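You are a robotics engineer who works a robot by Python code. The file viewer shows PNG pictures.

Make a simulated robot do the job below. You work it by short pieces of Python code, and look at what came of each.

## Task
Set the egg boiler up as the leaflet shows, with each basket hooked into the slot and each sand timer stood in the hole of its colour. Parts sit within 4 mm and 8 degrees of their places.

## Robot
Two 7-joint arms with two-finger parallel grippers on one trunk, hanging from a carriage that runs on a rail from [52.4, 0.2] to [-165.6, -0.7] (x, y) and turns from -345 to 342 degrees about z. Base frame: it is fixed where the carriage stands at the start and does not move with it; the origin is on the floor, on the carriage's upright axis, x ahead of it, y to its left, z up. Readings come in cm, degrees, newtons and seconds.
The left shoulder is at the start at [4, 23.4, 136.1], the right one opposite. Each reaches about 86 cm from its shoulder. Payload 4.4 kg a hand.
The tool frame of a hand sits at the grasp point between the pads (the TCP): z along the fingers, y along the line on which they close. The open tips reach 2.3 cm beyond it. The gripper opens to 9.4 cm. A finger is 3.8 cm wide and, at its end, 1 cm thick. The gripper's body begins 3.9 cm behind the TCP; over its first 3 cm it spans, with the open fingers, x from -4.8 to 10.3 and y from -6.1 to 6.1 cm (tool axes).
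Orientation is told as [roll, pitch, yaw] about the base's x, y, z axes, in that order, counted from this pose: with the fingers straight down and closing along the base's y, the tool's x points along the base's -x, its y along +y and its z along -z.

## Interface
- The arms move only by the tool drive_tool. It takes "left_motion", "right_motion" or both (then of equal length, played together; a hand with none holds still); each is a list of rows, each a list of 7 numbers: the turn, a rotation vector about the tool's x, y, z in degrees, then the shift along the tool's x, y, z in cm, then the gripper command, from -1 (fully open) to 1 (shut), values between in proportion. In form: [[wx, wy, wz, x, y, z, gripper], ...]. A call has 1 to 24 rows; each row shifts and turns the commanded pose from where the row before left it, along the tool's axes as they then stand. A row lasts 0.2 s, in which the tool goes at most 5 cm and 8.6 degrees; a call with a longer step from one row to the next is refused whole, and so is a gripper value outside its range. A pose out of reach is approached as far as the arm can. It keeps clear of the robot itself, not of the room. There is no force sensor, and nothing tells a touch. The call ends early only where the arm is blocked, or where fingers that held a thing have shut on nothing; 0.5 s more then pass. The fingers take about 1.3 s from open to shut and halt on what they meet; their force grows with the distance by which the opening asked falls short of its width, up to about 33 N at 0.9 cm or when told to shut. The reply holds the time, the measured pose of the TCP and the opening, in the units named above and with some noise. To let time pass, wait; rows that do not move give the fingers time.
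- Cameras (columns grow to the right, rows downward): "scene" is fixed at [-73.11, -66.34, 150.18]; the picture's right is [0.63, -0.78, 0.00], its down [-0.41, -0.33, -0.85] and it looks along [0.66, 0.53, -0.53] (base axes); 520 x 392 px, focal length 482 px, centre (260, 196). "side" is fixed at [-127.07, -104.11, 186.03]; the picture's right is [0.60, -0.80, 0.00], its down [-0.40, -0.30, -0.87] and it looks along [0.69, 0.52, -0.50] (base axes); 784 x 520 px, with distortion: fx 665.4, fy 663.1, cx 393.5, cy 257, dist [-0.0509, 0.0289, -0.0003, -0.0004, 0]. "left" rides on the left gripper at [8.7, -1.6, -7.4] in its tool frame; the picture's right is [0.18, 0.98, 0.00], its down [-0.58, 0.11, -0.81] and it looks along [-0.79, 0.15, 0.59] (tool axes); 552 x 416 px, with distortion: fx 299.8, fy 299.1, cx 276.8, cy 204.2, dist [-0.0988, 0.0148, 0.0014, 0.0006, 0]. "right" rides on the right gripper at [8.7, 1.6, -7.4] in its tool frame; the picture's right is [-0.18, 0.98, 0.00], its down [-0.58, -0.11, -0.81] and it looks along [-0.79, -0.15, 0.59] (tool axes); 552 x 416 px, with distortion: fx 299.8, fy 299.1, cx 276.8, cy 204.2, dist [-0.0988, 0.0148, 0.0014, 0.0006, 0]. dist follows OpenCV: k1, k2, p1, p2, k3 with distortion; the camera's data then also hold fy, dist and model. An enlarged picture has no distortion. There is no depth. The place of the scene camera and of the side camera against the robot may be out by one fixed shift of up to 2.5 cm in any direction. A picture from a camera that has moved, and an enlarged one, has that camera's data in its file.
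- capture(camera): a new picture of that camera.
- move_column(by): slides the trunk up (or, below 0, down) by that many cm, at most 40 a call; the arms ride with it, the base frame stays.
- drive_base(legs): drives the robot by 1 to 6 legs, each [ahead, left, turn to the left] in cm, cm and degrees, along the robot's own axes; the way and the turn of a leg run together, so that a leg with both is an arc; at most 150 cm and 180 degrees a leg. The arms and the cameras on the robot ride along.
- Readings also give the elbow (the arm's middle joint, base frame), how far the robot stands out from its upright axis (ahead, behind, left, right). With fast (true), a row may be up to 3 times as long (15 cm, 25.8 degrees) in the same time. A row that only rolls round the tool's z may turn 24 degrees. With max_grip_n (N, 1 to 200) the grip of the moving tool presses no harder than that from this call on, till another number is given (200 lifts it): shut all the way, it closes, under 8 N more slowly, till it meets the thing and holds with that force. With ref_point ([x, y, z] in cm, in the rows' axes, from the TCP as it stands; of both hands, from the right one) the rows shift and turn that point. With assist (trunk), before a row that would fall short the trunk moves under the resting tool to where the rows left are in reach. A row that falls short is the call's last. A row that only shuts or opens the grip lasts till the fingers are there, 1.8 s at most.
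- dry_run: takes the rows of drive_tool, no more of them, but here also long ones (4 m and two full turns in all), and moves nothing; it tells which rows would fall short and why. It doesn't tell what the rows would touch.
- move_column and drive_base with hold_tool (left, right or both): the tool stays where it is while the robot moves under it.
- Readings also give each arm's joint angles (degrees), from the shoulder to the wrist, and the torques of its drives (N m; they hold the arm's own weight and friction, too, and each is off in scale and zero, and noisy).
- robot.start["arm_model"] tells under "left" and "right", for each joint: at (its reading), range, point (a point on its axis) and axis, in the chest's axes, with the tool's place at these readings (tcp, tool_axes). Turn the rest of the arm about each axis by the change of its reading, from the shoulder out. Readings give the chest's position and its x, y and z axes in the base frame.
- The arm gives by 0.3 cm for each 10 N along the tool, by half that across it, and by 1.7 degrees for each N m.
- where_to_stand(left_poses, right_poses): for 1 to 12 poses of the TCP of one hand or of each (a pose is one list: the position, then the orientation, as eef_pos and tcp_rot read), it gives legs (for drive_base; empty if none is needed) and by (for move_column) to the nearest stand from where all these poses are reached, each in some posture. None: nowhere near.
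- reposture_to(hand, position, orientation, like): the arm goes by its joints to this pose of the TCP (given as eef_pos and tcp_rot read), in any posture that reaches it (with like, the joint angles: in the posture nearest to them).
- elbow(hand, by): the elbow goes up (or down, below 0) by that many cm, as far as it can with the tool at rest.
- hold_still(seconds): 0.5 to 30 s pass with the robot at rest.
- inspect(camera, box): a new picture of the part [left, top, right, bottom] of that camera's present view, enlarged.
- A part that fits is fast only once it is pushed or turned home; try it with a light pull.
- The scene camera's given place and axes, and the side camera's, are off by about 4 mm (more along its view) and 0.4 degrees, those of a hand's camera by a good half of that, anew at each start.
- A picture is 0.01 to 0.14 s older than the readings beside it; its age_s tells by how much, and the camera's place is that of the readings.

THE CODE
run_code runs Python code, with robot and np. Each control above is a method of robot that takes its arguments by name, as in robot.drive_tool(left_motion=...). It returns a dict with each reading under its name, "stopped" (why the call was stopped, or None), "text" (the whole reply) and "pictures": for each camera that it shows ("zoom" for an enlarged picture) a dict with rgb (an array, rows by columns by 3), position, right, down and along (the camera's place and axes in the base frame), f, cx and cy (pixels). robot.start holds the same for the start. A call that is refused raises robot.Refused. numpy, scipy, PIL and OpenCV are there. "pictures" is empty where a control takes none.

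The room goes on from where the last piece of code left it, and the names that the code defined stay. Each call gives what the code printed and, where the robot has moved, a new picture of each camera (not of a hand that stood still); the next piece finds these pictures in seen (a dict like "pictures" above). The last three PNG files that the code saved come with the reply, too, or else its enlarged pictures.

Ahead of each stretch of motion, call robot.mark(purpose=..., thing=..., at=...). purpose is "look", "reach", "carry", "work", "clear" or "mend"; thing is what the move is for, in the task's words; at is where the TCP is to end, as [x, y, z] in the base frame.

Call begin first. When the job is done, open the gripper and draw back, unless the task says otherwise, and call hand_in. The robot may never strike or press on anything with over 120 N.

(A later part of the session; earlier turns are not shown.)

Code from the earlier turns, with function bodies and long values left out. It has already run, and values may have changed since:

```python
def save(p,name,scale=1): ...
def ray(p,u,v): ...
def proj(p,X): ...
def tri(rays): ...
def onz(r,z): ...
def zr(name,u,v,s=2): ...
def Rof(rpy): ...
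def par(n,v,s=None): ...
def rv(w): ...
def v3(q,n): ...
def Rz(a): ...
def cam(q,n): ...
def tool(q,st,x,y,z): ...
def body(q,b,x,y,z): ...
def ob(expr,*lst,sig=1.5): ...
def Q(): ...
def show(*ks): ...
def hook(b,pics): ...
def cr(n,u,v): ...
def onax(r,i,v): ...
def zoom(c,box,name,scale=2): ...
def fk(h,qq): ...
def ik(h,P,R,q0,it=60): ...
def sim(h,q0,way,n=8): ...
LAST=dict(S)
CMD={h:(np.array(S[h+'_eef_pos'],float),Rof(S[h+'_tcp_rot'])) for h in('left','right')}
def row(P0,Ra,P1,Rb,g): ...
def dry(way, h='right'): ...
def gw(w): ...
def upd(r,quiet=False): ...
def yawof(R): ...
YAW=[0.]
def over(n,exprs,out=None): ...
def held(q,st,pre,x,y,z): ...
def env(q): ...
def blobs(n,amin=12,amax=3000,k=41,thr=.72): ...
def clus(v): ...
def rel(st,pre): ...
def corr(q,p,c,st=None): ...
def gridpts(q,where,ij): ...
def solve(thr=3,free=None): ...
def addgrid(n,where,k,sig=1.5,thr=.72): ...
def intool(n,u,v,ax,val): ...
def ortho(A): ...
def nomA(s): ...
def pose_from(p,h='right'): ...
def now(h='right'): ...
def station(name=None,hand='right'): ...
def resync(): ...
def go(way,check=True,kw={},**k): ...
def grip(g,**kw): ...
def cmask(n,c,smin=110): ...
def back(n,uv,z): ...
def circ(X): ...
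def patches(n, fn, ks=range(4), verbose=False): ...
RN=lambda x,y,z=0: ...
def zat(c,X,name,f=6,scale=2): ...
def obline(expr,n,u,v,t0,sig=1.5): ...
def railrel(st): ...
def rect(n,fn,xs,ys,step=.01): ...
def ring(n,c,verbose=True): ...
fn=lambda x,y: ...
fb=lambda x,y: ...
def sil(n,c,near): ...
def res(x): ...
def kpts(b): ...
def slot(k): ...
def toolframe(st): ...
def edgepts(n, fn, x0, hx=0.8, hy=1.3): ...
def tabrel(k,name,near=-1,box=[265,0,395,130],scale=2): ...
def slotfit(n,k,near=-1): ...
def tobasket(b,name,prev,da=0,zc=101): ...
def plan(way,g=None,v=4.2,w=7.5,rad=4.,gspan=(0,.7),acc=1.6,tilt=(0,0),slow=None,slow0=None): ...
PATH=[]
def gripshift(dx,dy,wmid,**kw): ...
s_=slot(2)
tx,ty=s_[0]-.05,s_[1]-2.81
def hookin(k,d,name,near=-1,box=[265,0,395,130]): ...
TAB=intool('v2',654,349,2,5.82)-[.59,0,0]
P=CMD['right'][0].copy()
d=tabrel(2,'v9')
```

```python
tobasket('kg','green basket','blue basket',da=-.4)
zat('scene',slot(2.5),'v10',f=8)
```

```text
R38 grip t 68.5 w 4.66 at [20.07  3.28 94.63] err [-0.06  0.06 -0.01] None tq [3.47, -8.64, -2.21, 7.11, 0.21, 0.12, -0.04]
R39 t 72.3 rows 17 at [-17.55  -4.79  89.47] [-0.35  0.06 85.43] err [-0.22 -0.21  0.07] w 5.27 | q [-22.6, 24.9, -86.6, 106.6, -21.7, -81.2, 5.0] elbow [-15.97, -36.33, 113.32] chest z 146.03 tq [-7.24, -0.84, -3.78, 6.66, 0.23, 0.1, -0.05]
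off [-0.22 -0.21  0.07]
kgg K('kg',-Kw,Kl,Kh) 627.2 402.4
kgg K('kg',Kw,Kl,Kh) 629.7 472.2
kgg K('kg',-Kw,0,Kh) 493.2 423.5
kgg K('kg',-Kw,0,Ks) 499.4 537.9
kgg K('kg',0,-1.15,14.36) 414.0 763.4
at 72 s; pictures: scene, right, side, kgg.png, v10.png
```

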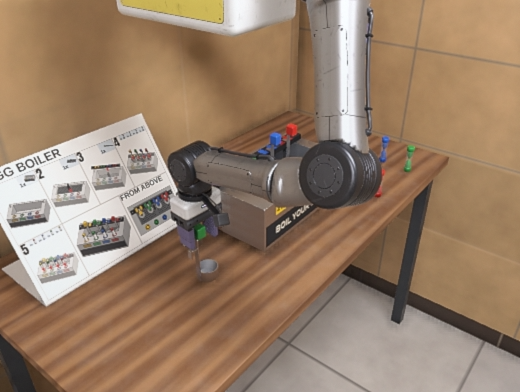

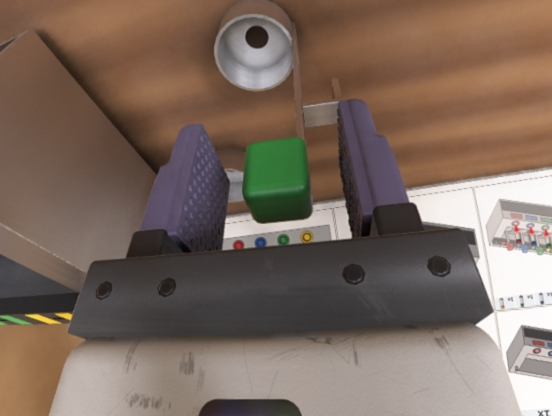

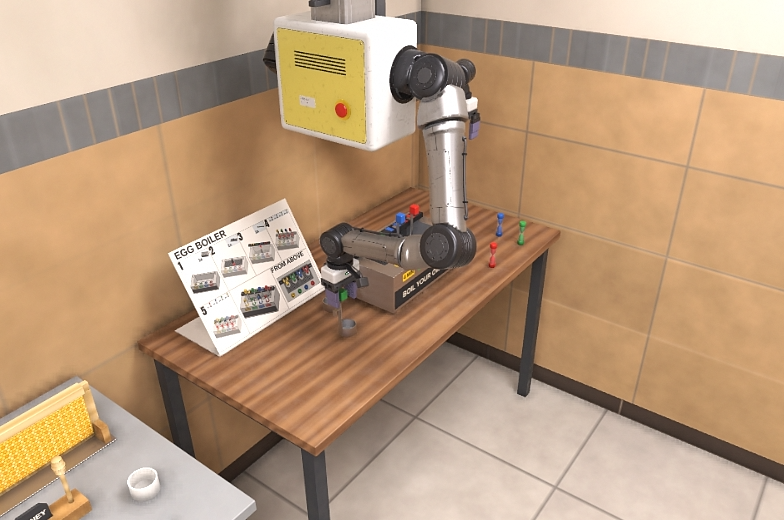

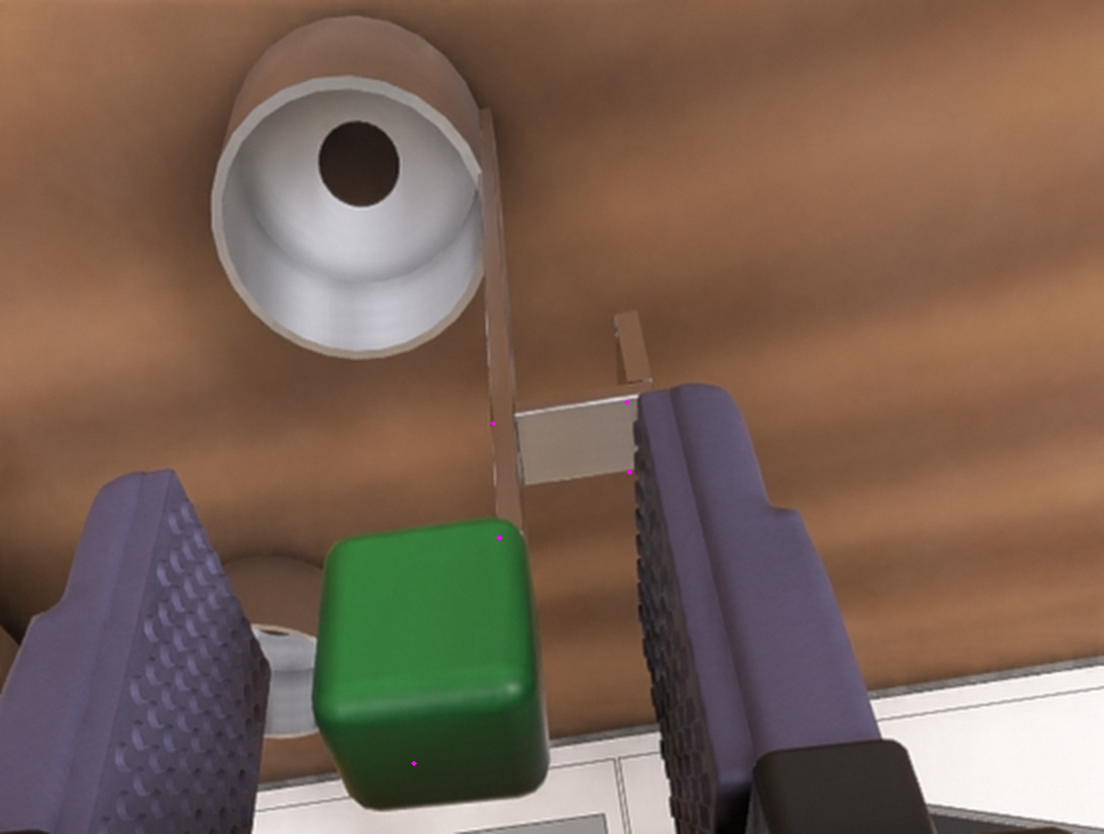

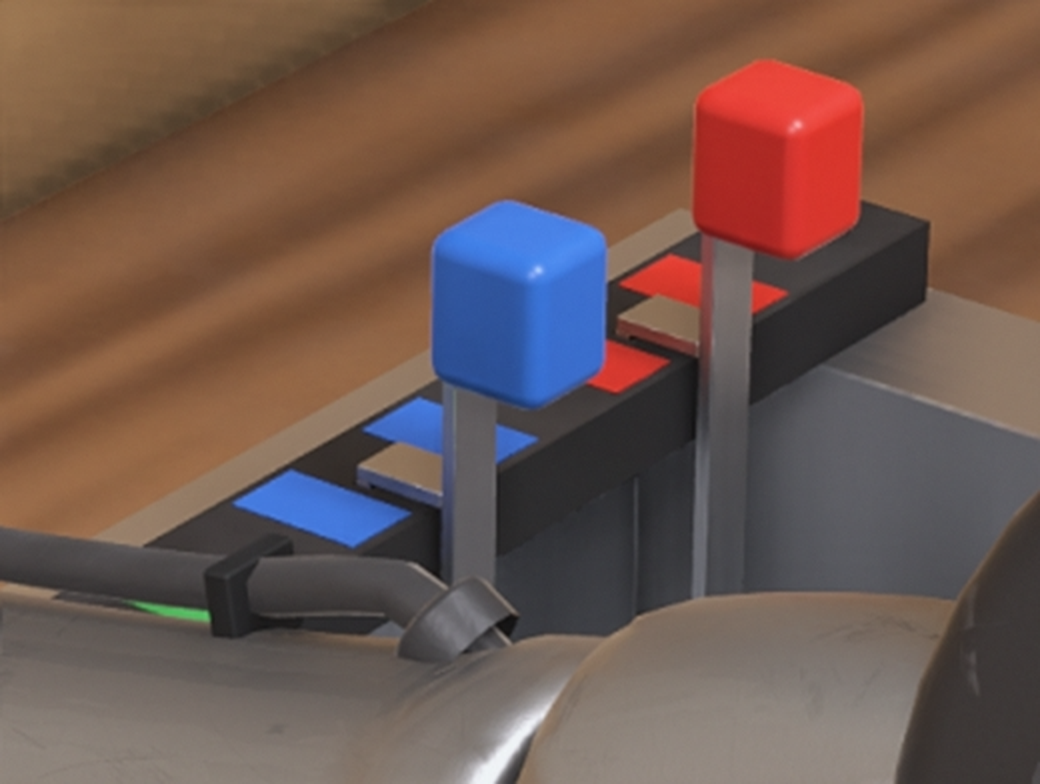

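```python
gripshift(0,.15,4.4)
s_=slot(1);a=Q()['Ba'];tx,ty=s_[0]-.12,s_[1]-2.81
robot.mark(purpose='carry',thing='green basket',at=[tx,ty,s_[2]+4.2])
P=CMD['right'][0].copy()
way=[(P[0],P[1],99,YAW[0]),(-9,-3,105,62),(tx-1.5,ty-1.4,104.2,a),(tx,ty-.35,s_[2]+6.9,a)]
kw=dict(rad=[4,4,1.8],v=4.6,acc=1.6,slow=(1.3,.2))
go(way,**kw)
st=station();zoom('right',[265,45,375,130],'w2')
```

```text
R40 grip w 2.31 None [-17.56  -4.82  89.29] [-17.46, -4.74, 89.4]
R41 t 77.6 rows 19 at [12.56  2.84 97.59] [0.12 0.1  0.41] err [ 0.08 -0.04  0.15] w 2.32 | q [-19.8, -6.5, -42.2, 112.0, -18.0, -100.6, 35.7] elbow [-13.19, -17.16, 110.65] chest z 146.1 tq [-0.28, -7.99, -3.41, 7.04, 0.23, 0.14, -0.02]
at 78 s; pictures: scene, right, side, w2.png
```

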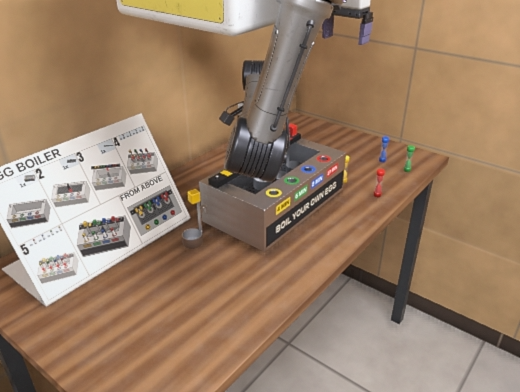

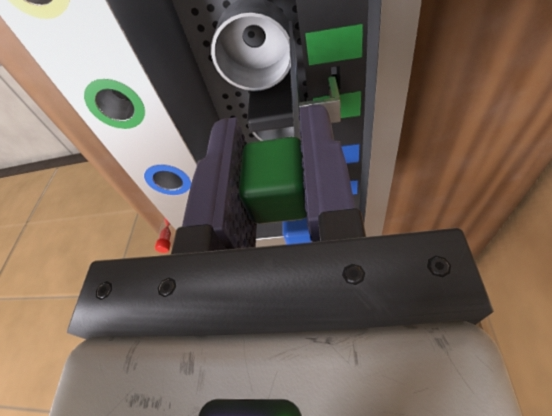

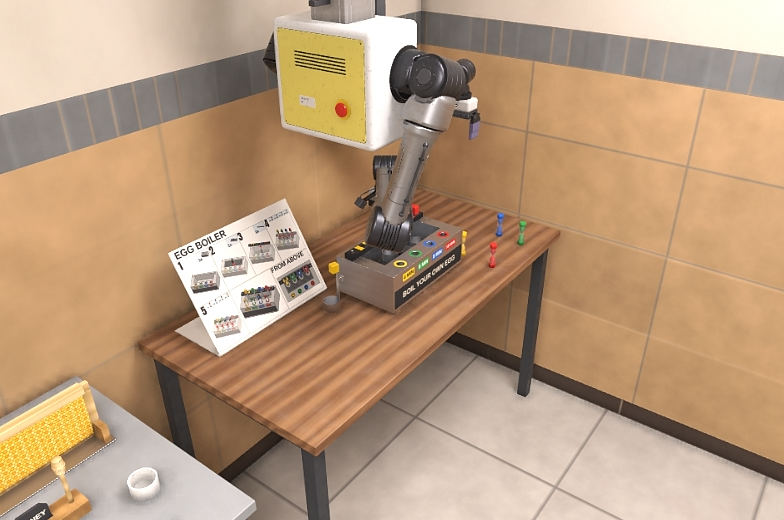

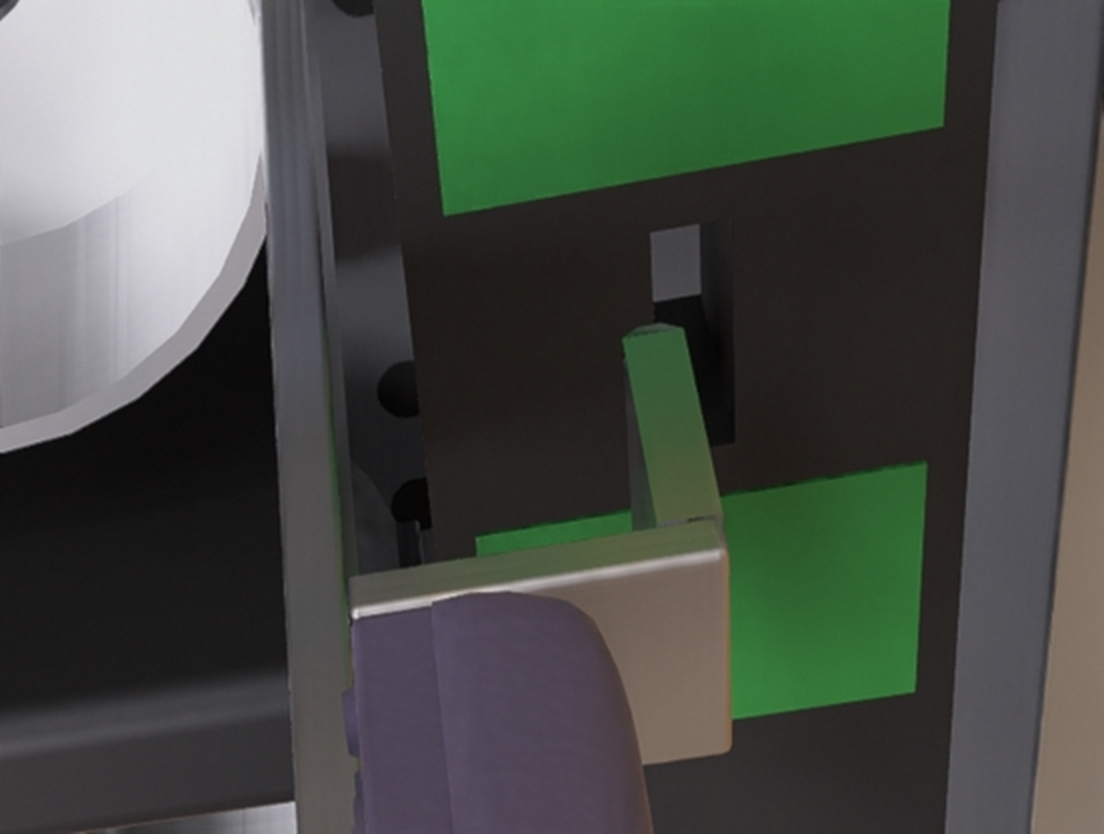

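```python
def hookin(k,d,name,near=-1,box=[265,0,395,130]):
    P=CMD['right'][0].copy()
    go([(P[0]-d[0],P[1]-.9*d[1],P[2]-d[2]+.36,YAW[0])],v=.6,acc=.8)
    d=tabrel(k,name,near,box,0);P=CMD['right'][0].copy()
    assert abs(d[:2]).max()<.2 and d[2]>.12
    c=.7*d[:2]*(abs(d[:2])>.03)
    go([(P[0]-c[0],P[1]-c[1],P[2]-.1,YAW[0]),(P[0]-c[0],P[1]-c[1],P[2]-d[2]-.32,YAW[0])],v=.28,rad=.05,acc=.6)
    d=tabrel(k,name+'a',near,box,2);P=CMD['right'][0].copy()
    assert d[2]<-.14 and abs(d[:2]).max()<.16
    go([(P[0]-.6*d[0],P[1]-.6*d[1],P[2]-d[2]-1.7,YAW[0])],v=.6,acc=1)
    return tabrel(k,name+'b',near,box,2)
TAB=intool('w2',653.5,333,2,5.84)-[.59,0,0];print(TAB)
d=tabrel(1,'w3',scale=0)
d=hookin(1,d,'w4')
```

```text
[0.12 2.82 5.84]
slot shift [-0.06 -0.05  0.19  0.01] n 87 rms 0.003
tab-slot [-0.13 -0.31  1.03]
R42 t 78.7 rows 3 at [12.65  3.09 96.85] [0.04 0.13 0.37] err [ 0.04 -0.06  0.08] w 2.32 | q [-19.5, -6.7, -42.0, 110.5, -17.8, -99.4, 35.9] elbow [-12.9, -17.0, 110.5] chest z 146.1 tq [-0.18, -8.31, -3.17, 6.7, 0.18, 0.15, -0.03]
slot shift [-0.09 -0.03  0.17  0.  ] n 75 rms 0.003
tab-slot [-0.   -0.08  0.31]
R43 t 79.8 rows 4 at [12.63  3.23 96.2 ] [0.18 0.12 0.41] err [0.02 0.01 0.06] w 2.32 | q [-19.4, -6.7, -41.8, 109.4, -17.7, -98.4, 36.1] elbow [-12.94, -17.13, 110.93] chest z 146.1 tq [-0.28, -8.11, -3.07, 6.89, 0.24, 0.13, 0.0]
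slot shift [-0.1   0.04  0.01  0.01] n 57 rms 0.003
tab-slot [-0.02 -0.   -0.18]
R44 t 80.8 rows 4 at [12.65  3.16 94.8 ] [0.01 0.12 0.42] err [ 0.03 -0.05  0.18] w 2.32 | q [-18.9, -6.0, -41.9, 107.2, -16.9, -96.4, 37.1] elbow [-12.49, -17.54, 110.2] chest z 146.03 tq [-0.01, -7.28, -2.66, 4.56, 0.17, 0.11, -0.01]
slot shift [-0.09 -0.03  0.01  0.01] n 49 rms 0.003
tab-slot [-0.02 -0.02 -1.58]
at 81 s; pictures: scene, right, side, w4a.png, w4b.png
```

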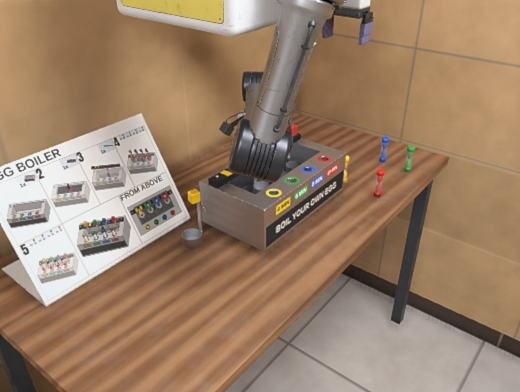

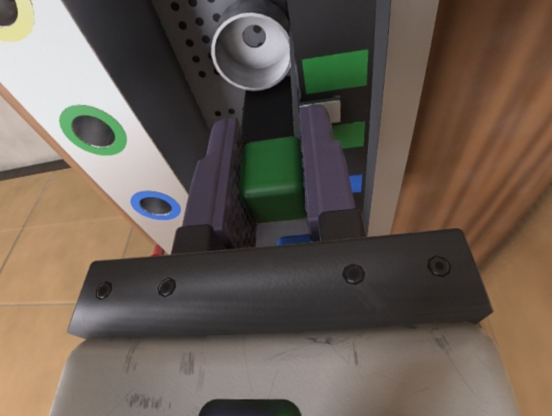

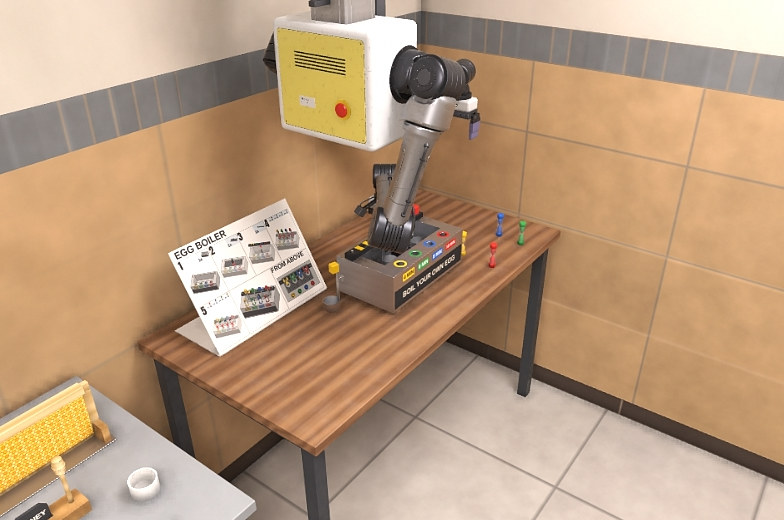

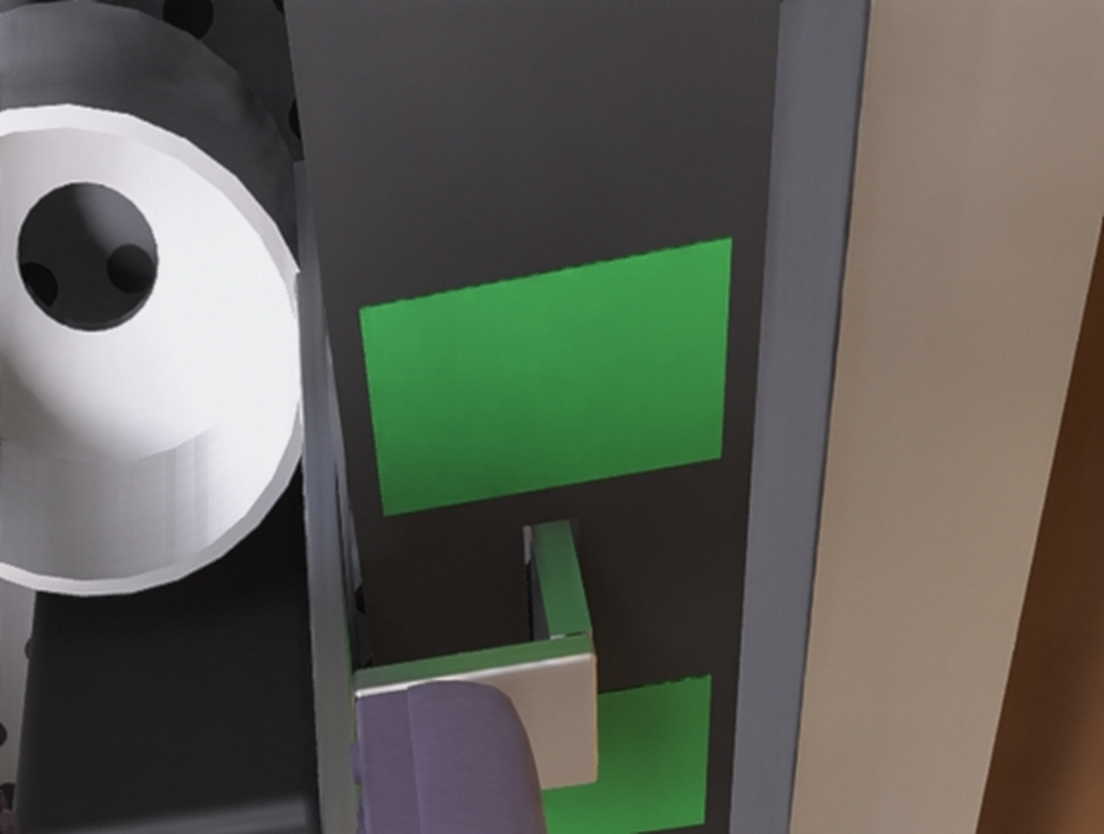

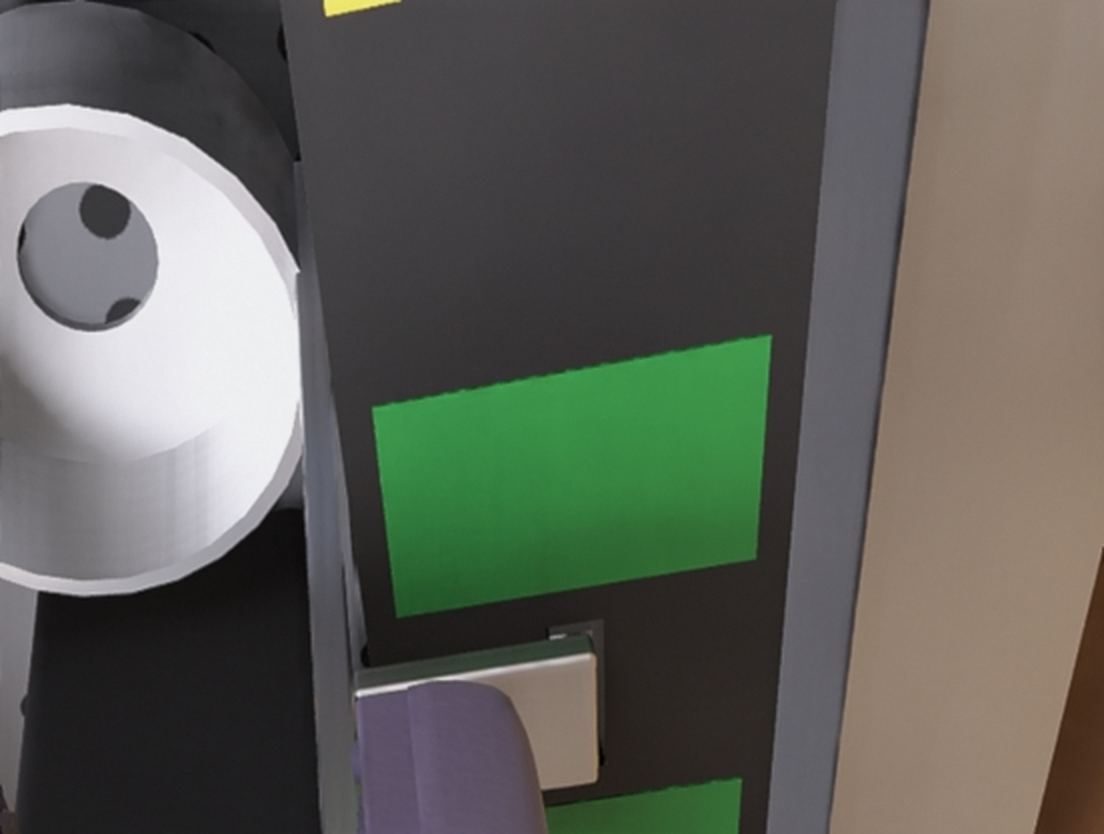

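```python
tobasket('ky','yellow basket','green basket',da=180)
```

```text
R45 grip t 81.6 w 4.62 at [12.54  3.14 94.56] err [-0.08 -0.08 -0.06] None tq [-0.49, -7.83, -3.0, 6.66, 0.26, 0.15, -0.06]
R46 t 85.3 rows 16 at [-8.22  6.36 89.52] [ 0.1  -0.05 77.15] err [-0.25  0.12  0.11] w 5.21 | q [-17.1, 8.1, -78.7, 98.7, -15.1, -87.4, 2.2] elbow [-13.19, -25.73, 110.36] chest z 146.28 tq [-4.8, -6.18, -2.87, 7.45, 0.1, -0.03, -0.05]
off [-0.25  0.12  0.11]
kyg K('ky',-Kw,Kl,Kh) 223.0 515.6
kyg K('ky',Kw,Kl,Kh) 193.8 452.3
kyg K('ky',-Kw,0,Kh) 339.6 497.4
kyg K('ky',-Kw,0,Ks) 331.4 609.9
kyg K('ky',0,-1.15,14.36) 404.1 746.5
at 85 s; pictures: scene, right, side, kyg.png
```

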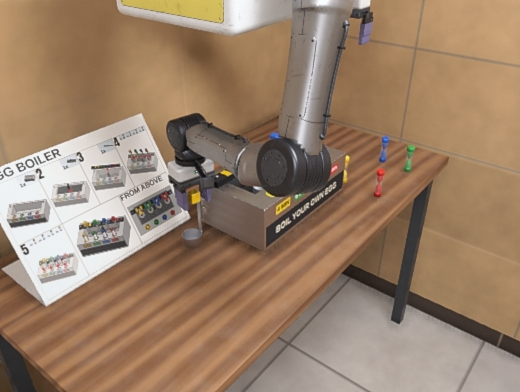

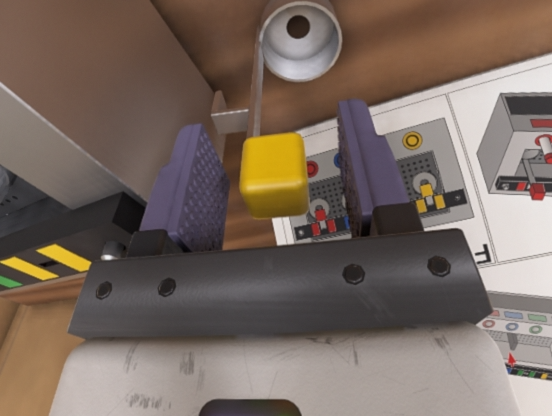

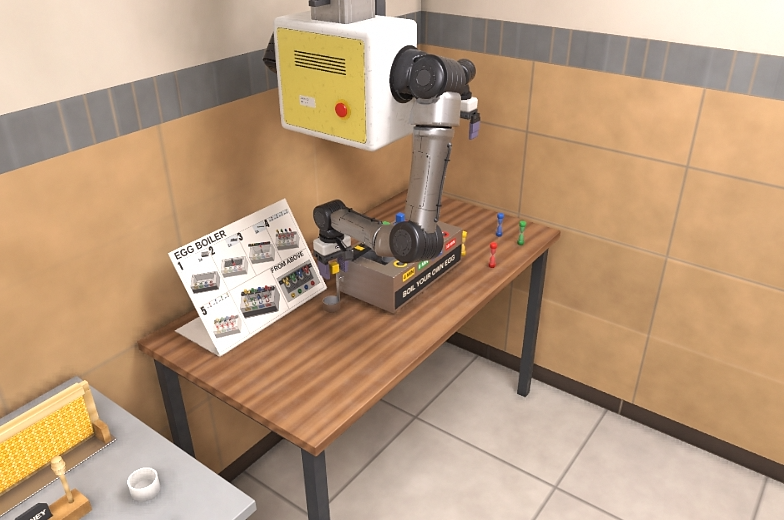

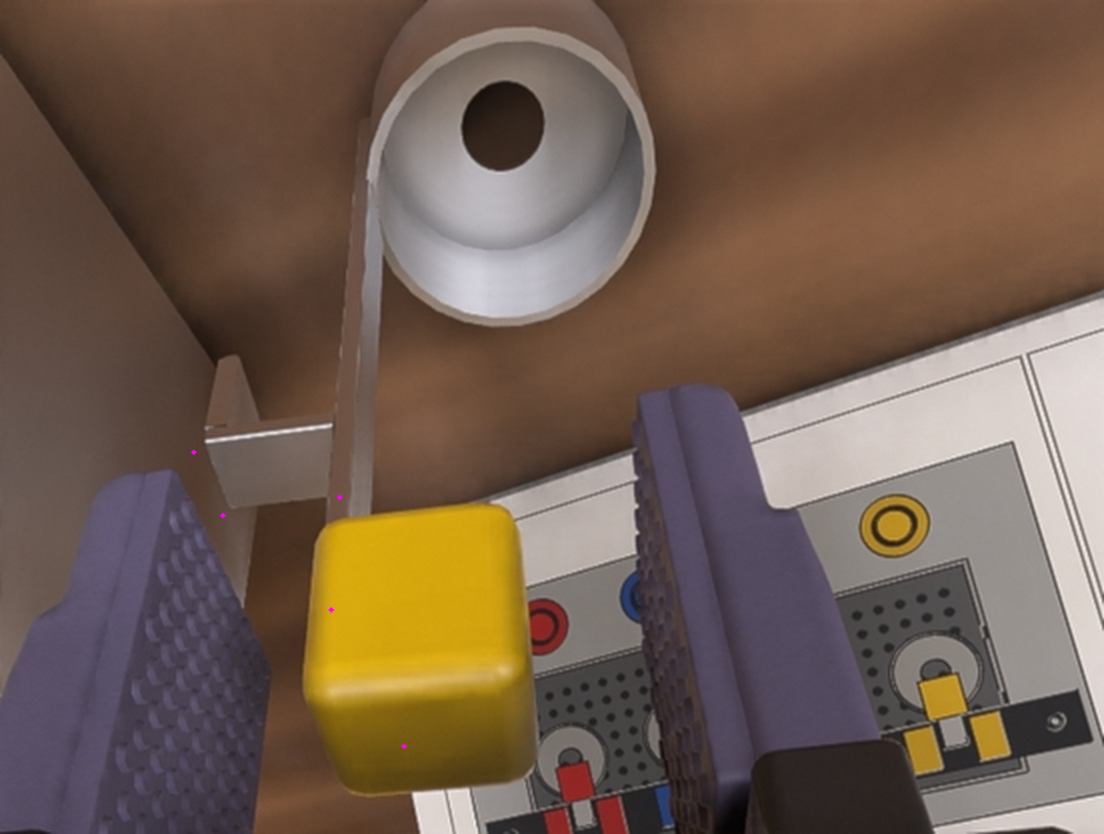

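```python
grip(1);zs=[now()[0][2],LAST['right_eef_pos'][2],89.52];print(zs)
st=station();zoom('right',[185,65,295,150],'x1',0)
s_=slot(0);a=Q()['Ba']+180;tx,ty=s_[0]-.3,s_[1]-2.81
robot.mark(purpose='carry',thing='yellow basket',at=[tx,ty,s_[2]+4.2])
P=CMD['right'][0].copy()
way=[(P[0],P[1],105.8,125),(tx+.7,ty-1.6,105.3,a),(tx,ty-.35,s_[2]+7.0,a)]
kw=dict(rad=[2,1.2],v=4.0,acc=1.6,slow=(1.3,.2))
rows,*_=plan(way,**kw);print(np.array(PATH))
go(way,**kw)
st=station();zoom('right',[185,65,295,150],'x2')
zat('scene',s_+np.array([0,0,1.5]),'x3',f=12)
```

```text
R47 grip t 86.4 w 2.33 at [-8.02  6.25 89.6 ] err [-0.05  0.01  0.2 ] None tq [-4.41, -6.38, -2.86, 6.45, 0.17, 0.06, -0.01]
[np.float64(89.60208717071083), 89.57, 89.52]
[[ -7.97   6.24  90.09  79.3 ]
 [ -7.97   6.24  91.91  84.61]
 [ -7.97   6.24  94.42  91.9 ]
 [ -7.97   6.24  96.93  99.19]
 [ -7.97   6.24  99.43 106.49]
 [ -7.97   6.24 101.94 113.78]
 [ -7.93   6.23 104.38 121.07]
 [ -7.03   5.92 105.59 128.36]
 [ -5.38   5.35 105.7  135.66]
 [ -3.6    4.73 105.64 142.95]
 [ -1.82   4.12 105.57 150.24]
 [ -0.05   3.5  105.51 157.53]
 [  1.73   2.89 105.44 164.83]
 [  3.51   2.28 105.37 172.12]
 [  5.25   1.73 104.92 179.4 ]
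 [  5.23   2.04 102.51 180.24]
 [  5.05   2.36 100.52 180.24]
 [  4.91   2.63  98.89 180.24]
 [  4.82   2.79  97.88 180.24]
 [  4.79   2.84  97.54 180.24]]
R48 t 90.9 rows 20 at [ 4.69  2.75 97.54] [  -0.4     0.15 -179.9 ] err [-0.1 -0.1 -0. ] w 2.33 | q [-17.9, 6.0, -59.1, 116.6, -12.5, -101.6, -124.0] elbow [-12.67, -24.96, 109.97] chest z 146.23 tq [-1.72, -6.01, -2.72, 6.85, 0.16, 0.21, -0.02]
at 91 s; pictures: scene, right, side, x2.png, x3.png
```

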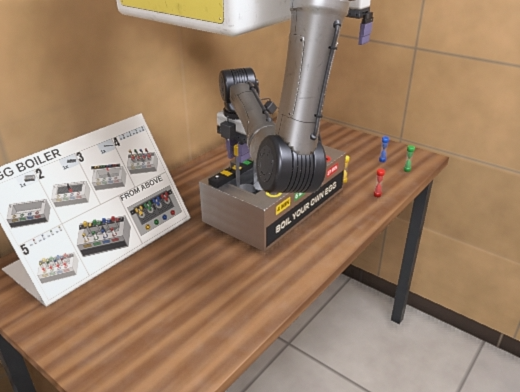

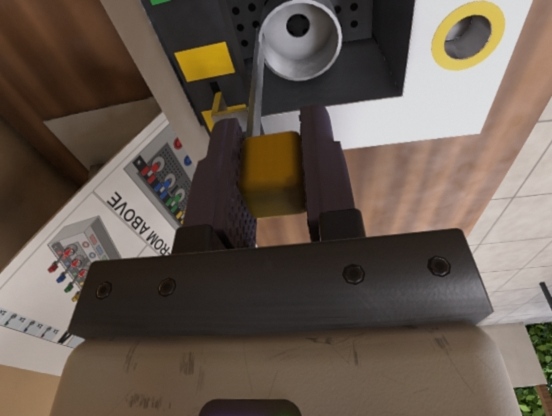

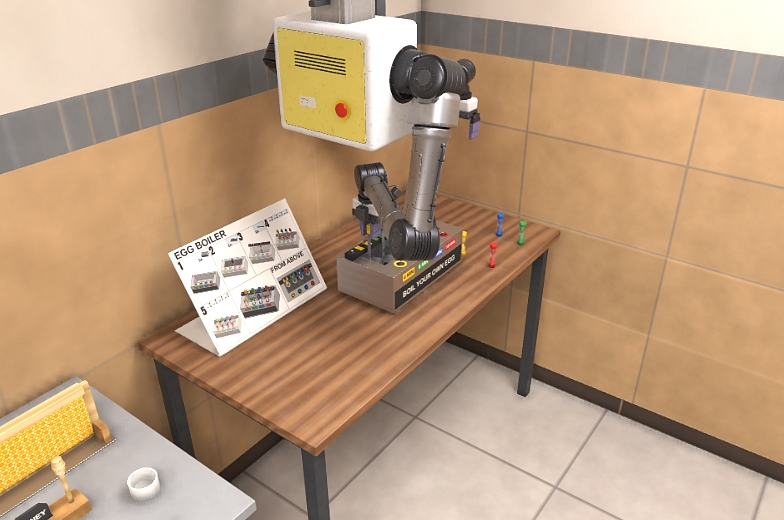

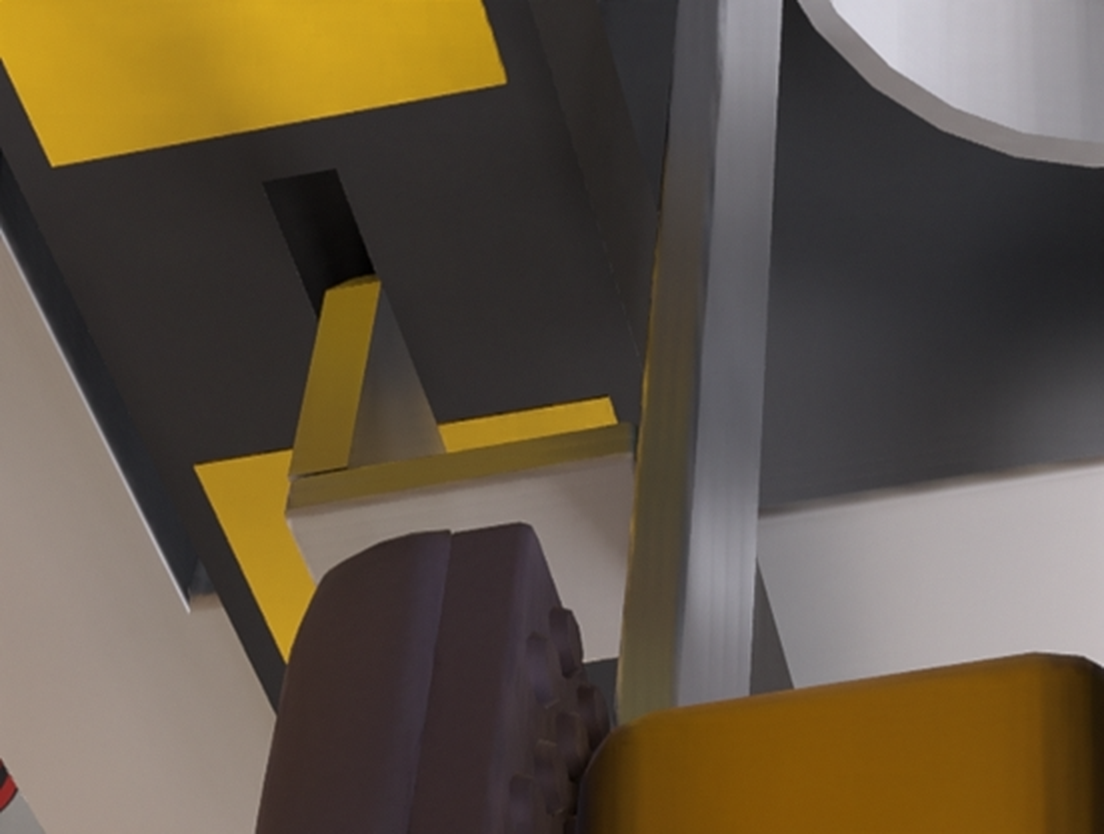

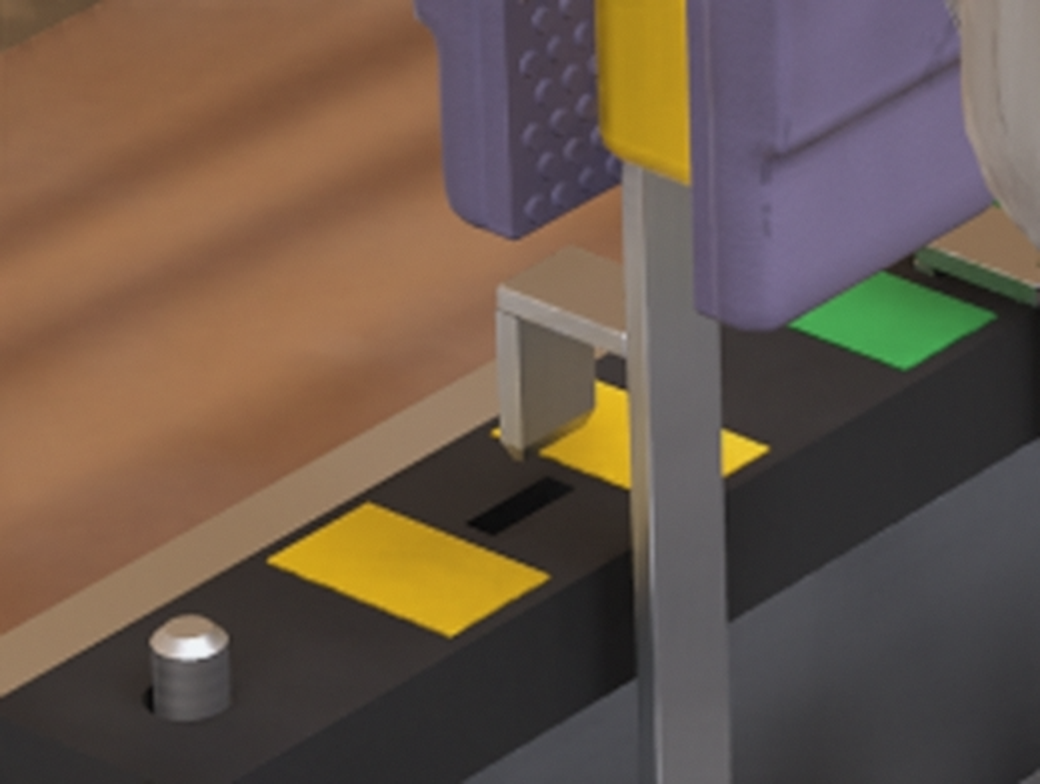

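```python
BX=[160,25,290,150]
for z in(5.9,6.05,6.2):
    TAB=intool('x2',353.5,286.5,2,z)-[.59,0,0];print(z,TAB)
    d=tabrel(0,'x4',1,BX,0)
    sc=back('x3',np.array([(521.,506)]),s_[2])[0];c=cam(Q(),'x3')
    print('   scene pred',proj(c,[sc+d+[-.59,0,0],sc+d+[.59,-.15,0],sc+d+[-.59,.15,1.75]])*2,sc-s_)
```

```text
5.9 [ 0.28 -2.83  5.9 ]
slot shift [-0.13  0.06  0.03  0.02] n 91 rms 0.007
tab-slot [ 0.02 -0.44  1.09]
   scene pred [[513.03 448.48]
 [596.75 411.29]
 [496.44 298.98]] [0.01 0.06 0.  ]
6.05 [ 0.19 -2.89  6.05]
slot shift [-0.13  0.06  0.03  0.02] n 91 rms 0.008
tab-slot [-0.07 -0.39  0.94]
   scene pred [[504.32 462.56]
 [588.06 425.31]
 [487.68 313.22]] [0.01 0.06 0.  ]
6.2 [ 0.1  -2.94  6.2 ]
slot shift [-0.13  0.06  0.03  0.02] n 91 rms 0.007
tab-slot [-0.16 -0.34  0.79]
   scene pred [[495.62 476.66]
 [579.38 439.33]
 [478.92 327.47]] [0.01 0.06 0.  ]
at 91 s; pictures: 368_zoom.png, 369_zoom.png, 370_zoom.png
```

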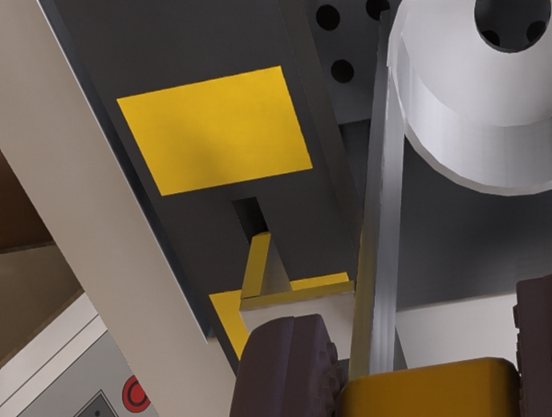

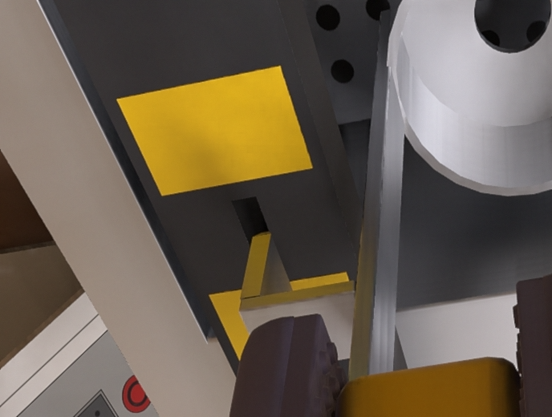

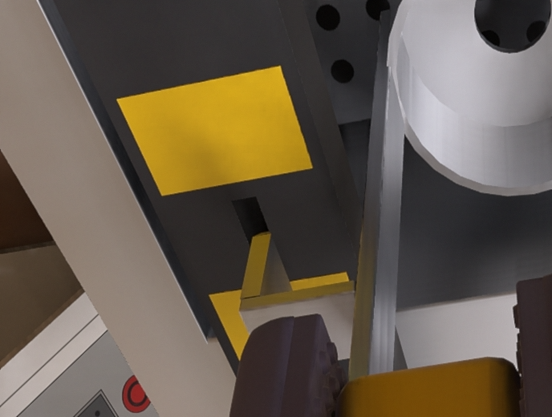

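```python
TAB=intool('x2',353.5,286.5,2,5.9)-[.59,0,0]
d=tabrel(0,'x4',1,BX,0)
d=hookin(0,d,'x5',1,BX)
zat('scene',s_+np.array([0,0,1.5]),'x6',f=10)
```

```text
slot shift [-0.13  0.06  0.03  0.02] n 91 rms 0.008
tab-slot [ 0.02 -0.44  1.09]
R49 t 91.6 rows 3 at [ 4.6   3.11 96.79] [  -0.36    0.1  -179.89] err [-0.17 -0.13 -0.02] w 2.33 | q [-18.2, 5.4, -58.8, 114.9, -12.9, -100.2, -124.3] elbow [-13.25, -24.31, 110.29] chest z 146.28 tq [-1.02, -6.81, -2.58, 6.82, 0.04, 0.23, 0.0]
slot shift [-0.09 -0.    0.04  0.01] n 69 rms 0.012
tab-slot [-0.11 -0.02  0.32]
R50 t 92.7 rows 4 at [ 4.87  3.16 96.  ] [  -0.22    0.14 -179.88] err [ 0.03 -0.08 -0.17] w 2.33 | q [-18.0, 5.4, -58.6, 113.7, -12.6, -99.1, -124.1] elbow [-12.82, -24.41, 110.09] chest z 146.28 tq [-1.2, -6.07, -2.44, 7.21, 0.11, 0.12, 0.01]
slot shift [ 0.08 -0.06  0.    0.  ] n 43 rms 0.002
tab-slot [-0.01  0.08 -0.43]
R51 t 93.8 rows 4 at [ 4.81  3.27 94.96] [  -0.3     0.12 -179.81] err [-0.04  0.08  0.06] w 2.33 | q [-17.7, 5.6, -58.5, 111.7, -12.2, -97.2, -123.7] elbow [-12.66, -24.46, 110.06] chest z 146.29 tq [-1.1, -6.02, -2.3, 5.75, -0.02, 0.05, 0.0]
slot shift [-0.07  0.08  0.01  0.01] n 42 rms 0.002
tab-slot [ 0.08  0.05 -1.48]
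at 94 s; pictures: scene, right, side, x5a.png, x5b.png, x6.png
```

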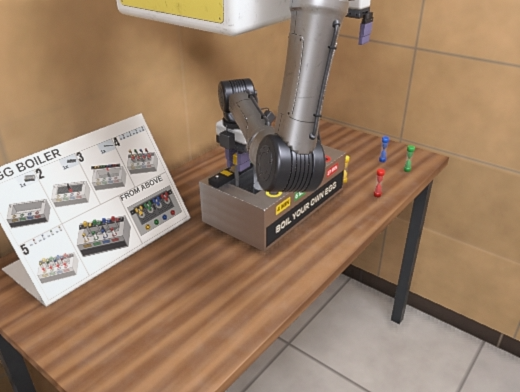

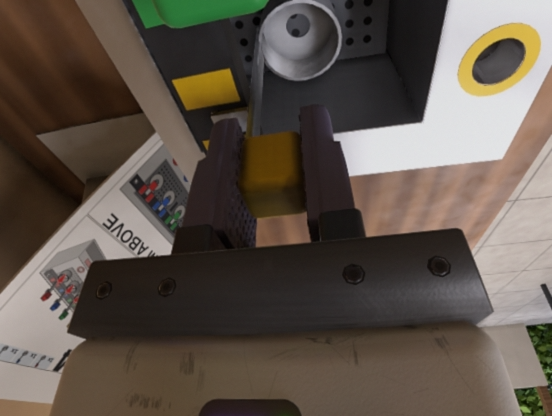

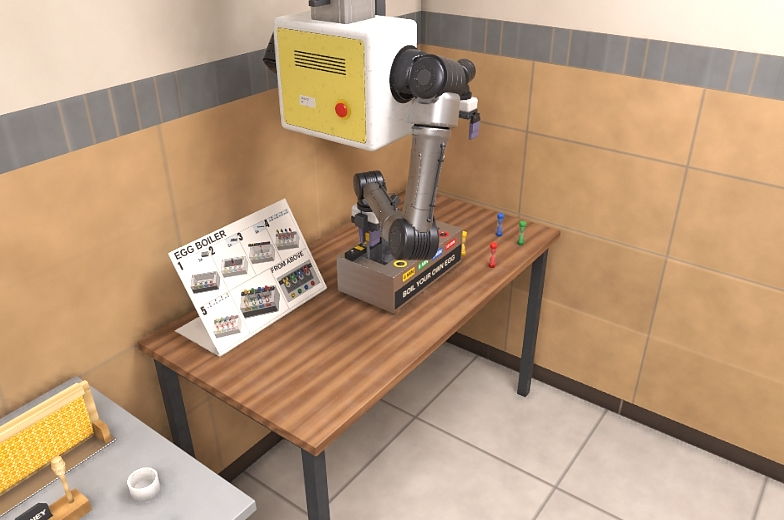

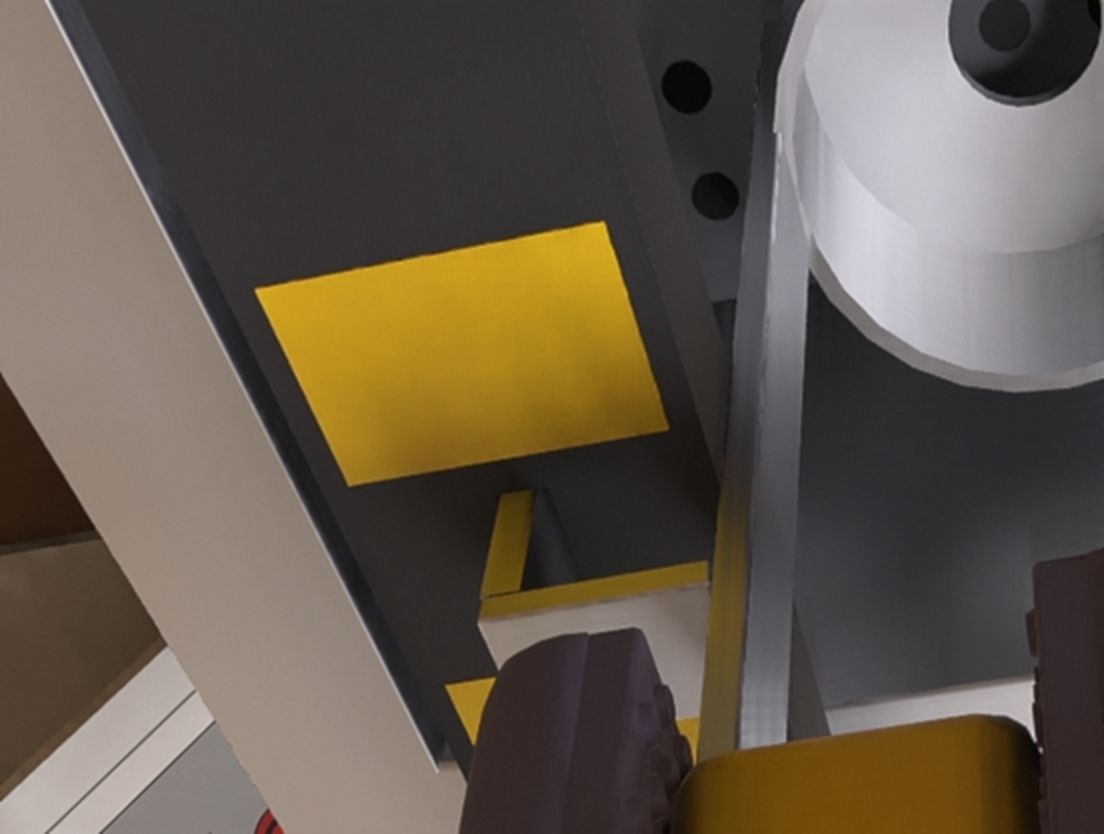

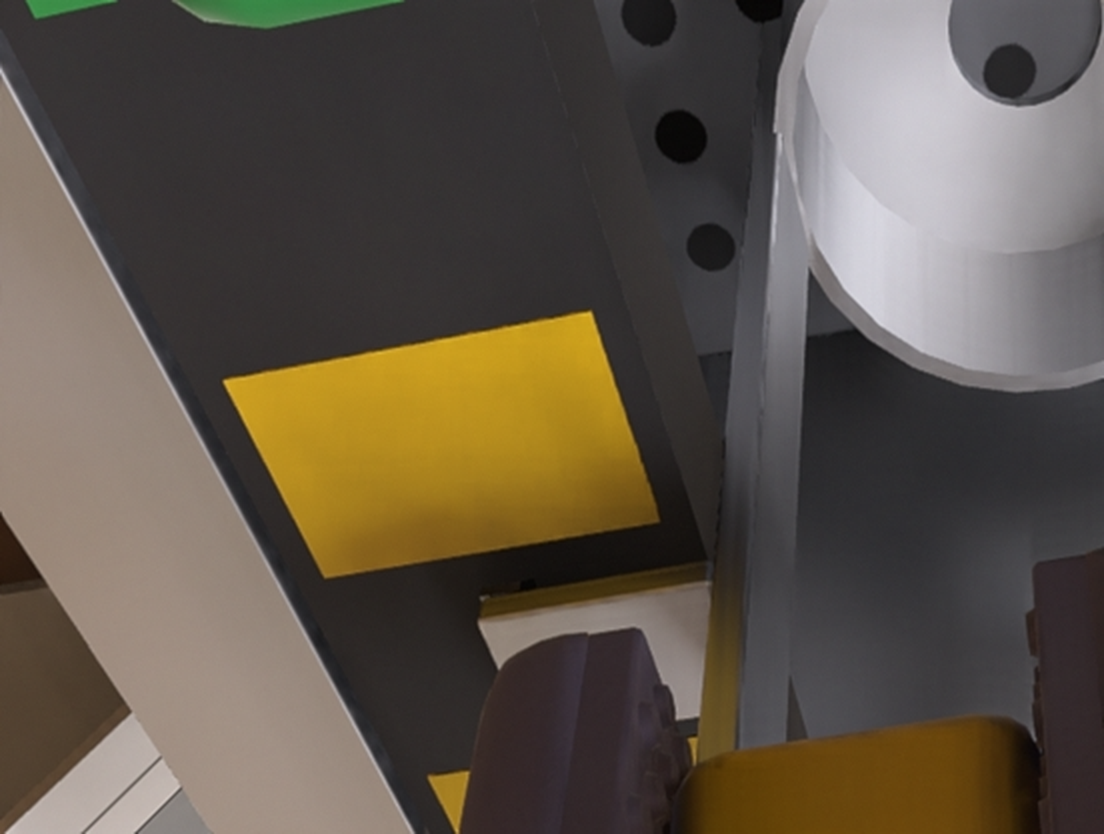

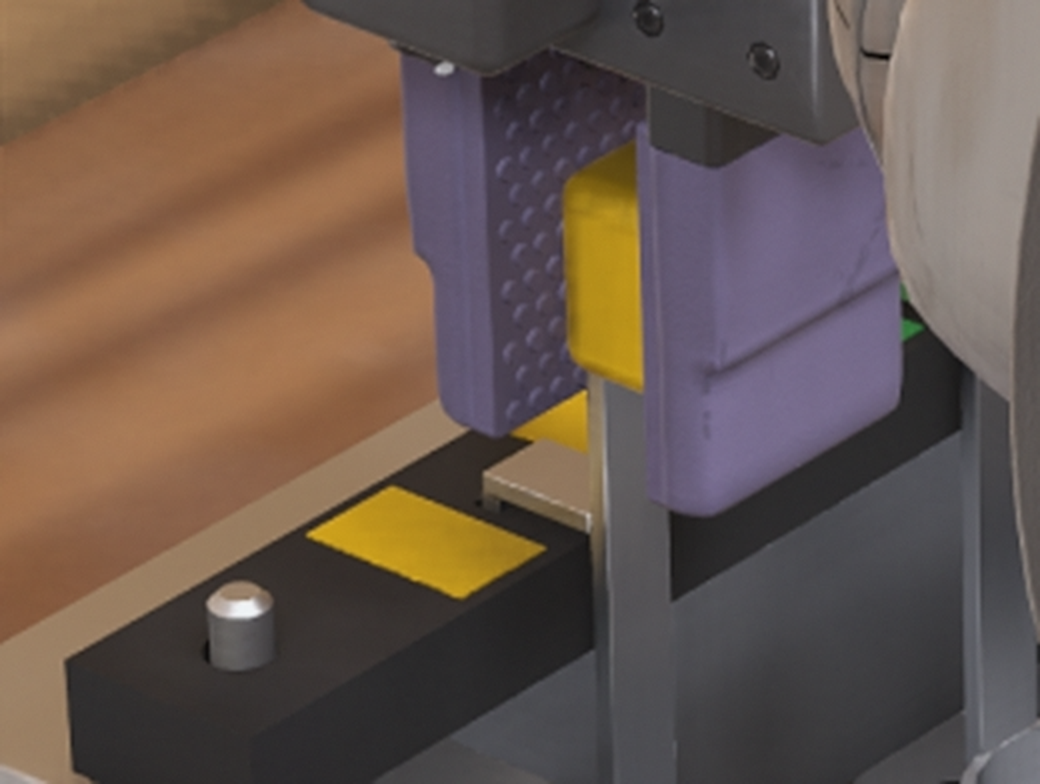

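```python
q=Q();show('t')
TP={'y':(q['tyx'],q['tyy']),'g':(q['tgx'],q['tgy']),'b':(q['tbx'],q['tby']),'r':(q['trx'],q['try_'])}
HO={c:body(q,'B',(i-1.5)*q['Bhs'],q['Bhy'],q['BH']) for i,c in enumerate('ygbr')};print(HO)
P=CMD['right'][0]
for dx in(23,28):
  for ya in (165,150):
    for cs in('yg','br'):
        w=[(P[0],P[1],101,180,0,0)]
        for c in cs:
            x,y=TP[c];h=HO[c]
            w+=[p+(dx,0) for p in[(min(x,44),y,98,ya),(x,y,91,ya),(x,y,84.4,ya),(x,y,91,ya),(40,(y+h[1])/2,99.8,ya),(h[0],h[1],99.8,ya),(h[0],h[1],95,ya),(h[0],h[1],99.8,ya)]]
        print(dx,ya,cs,dry(w))
```

```text
tH=8.43±0.04; tbx=59.84±0.05; tby=-10.69±0.04; tgx=58.67±0.05; tgy=-19.76±0.05; trx=39.35±0.05; try_=-19.33±0.04; tyx=40.32±0.10; tyy=-7.50±0.07
{'y': array([ 5.14, -7.6 , 88.98]), 'g': array([12.66, -7.57, 88.98]), 'b': array([20.17, -7.54, 88.98]), 'r': array([27.69, -7.51, 88.98])}
23 165 yg every row is in reach
23 165 br every row is in reach
23 150 yg every row is in reach
23 150 br every row is in reach
28 165 yg every row is in reach
28 165 br every row is in reach
28 150 yg every row is in reach
28 150 br every row is in reach
at 94 s; pictures: scene, side
```

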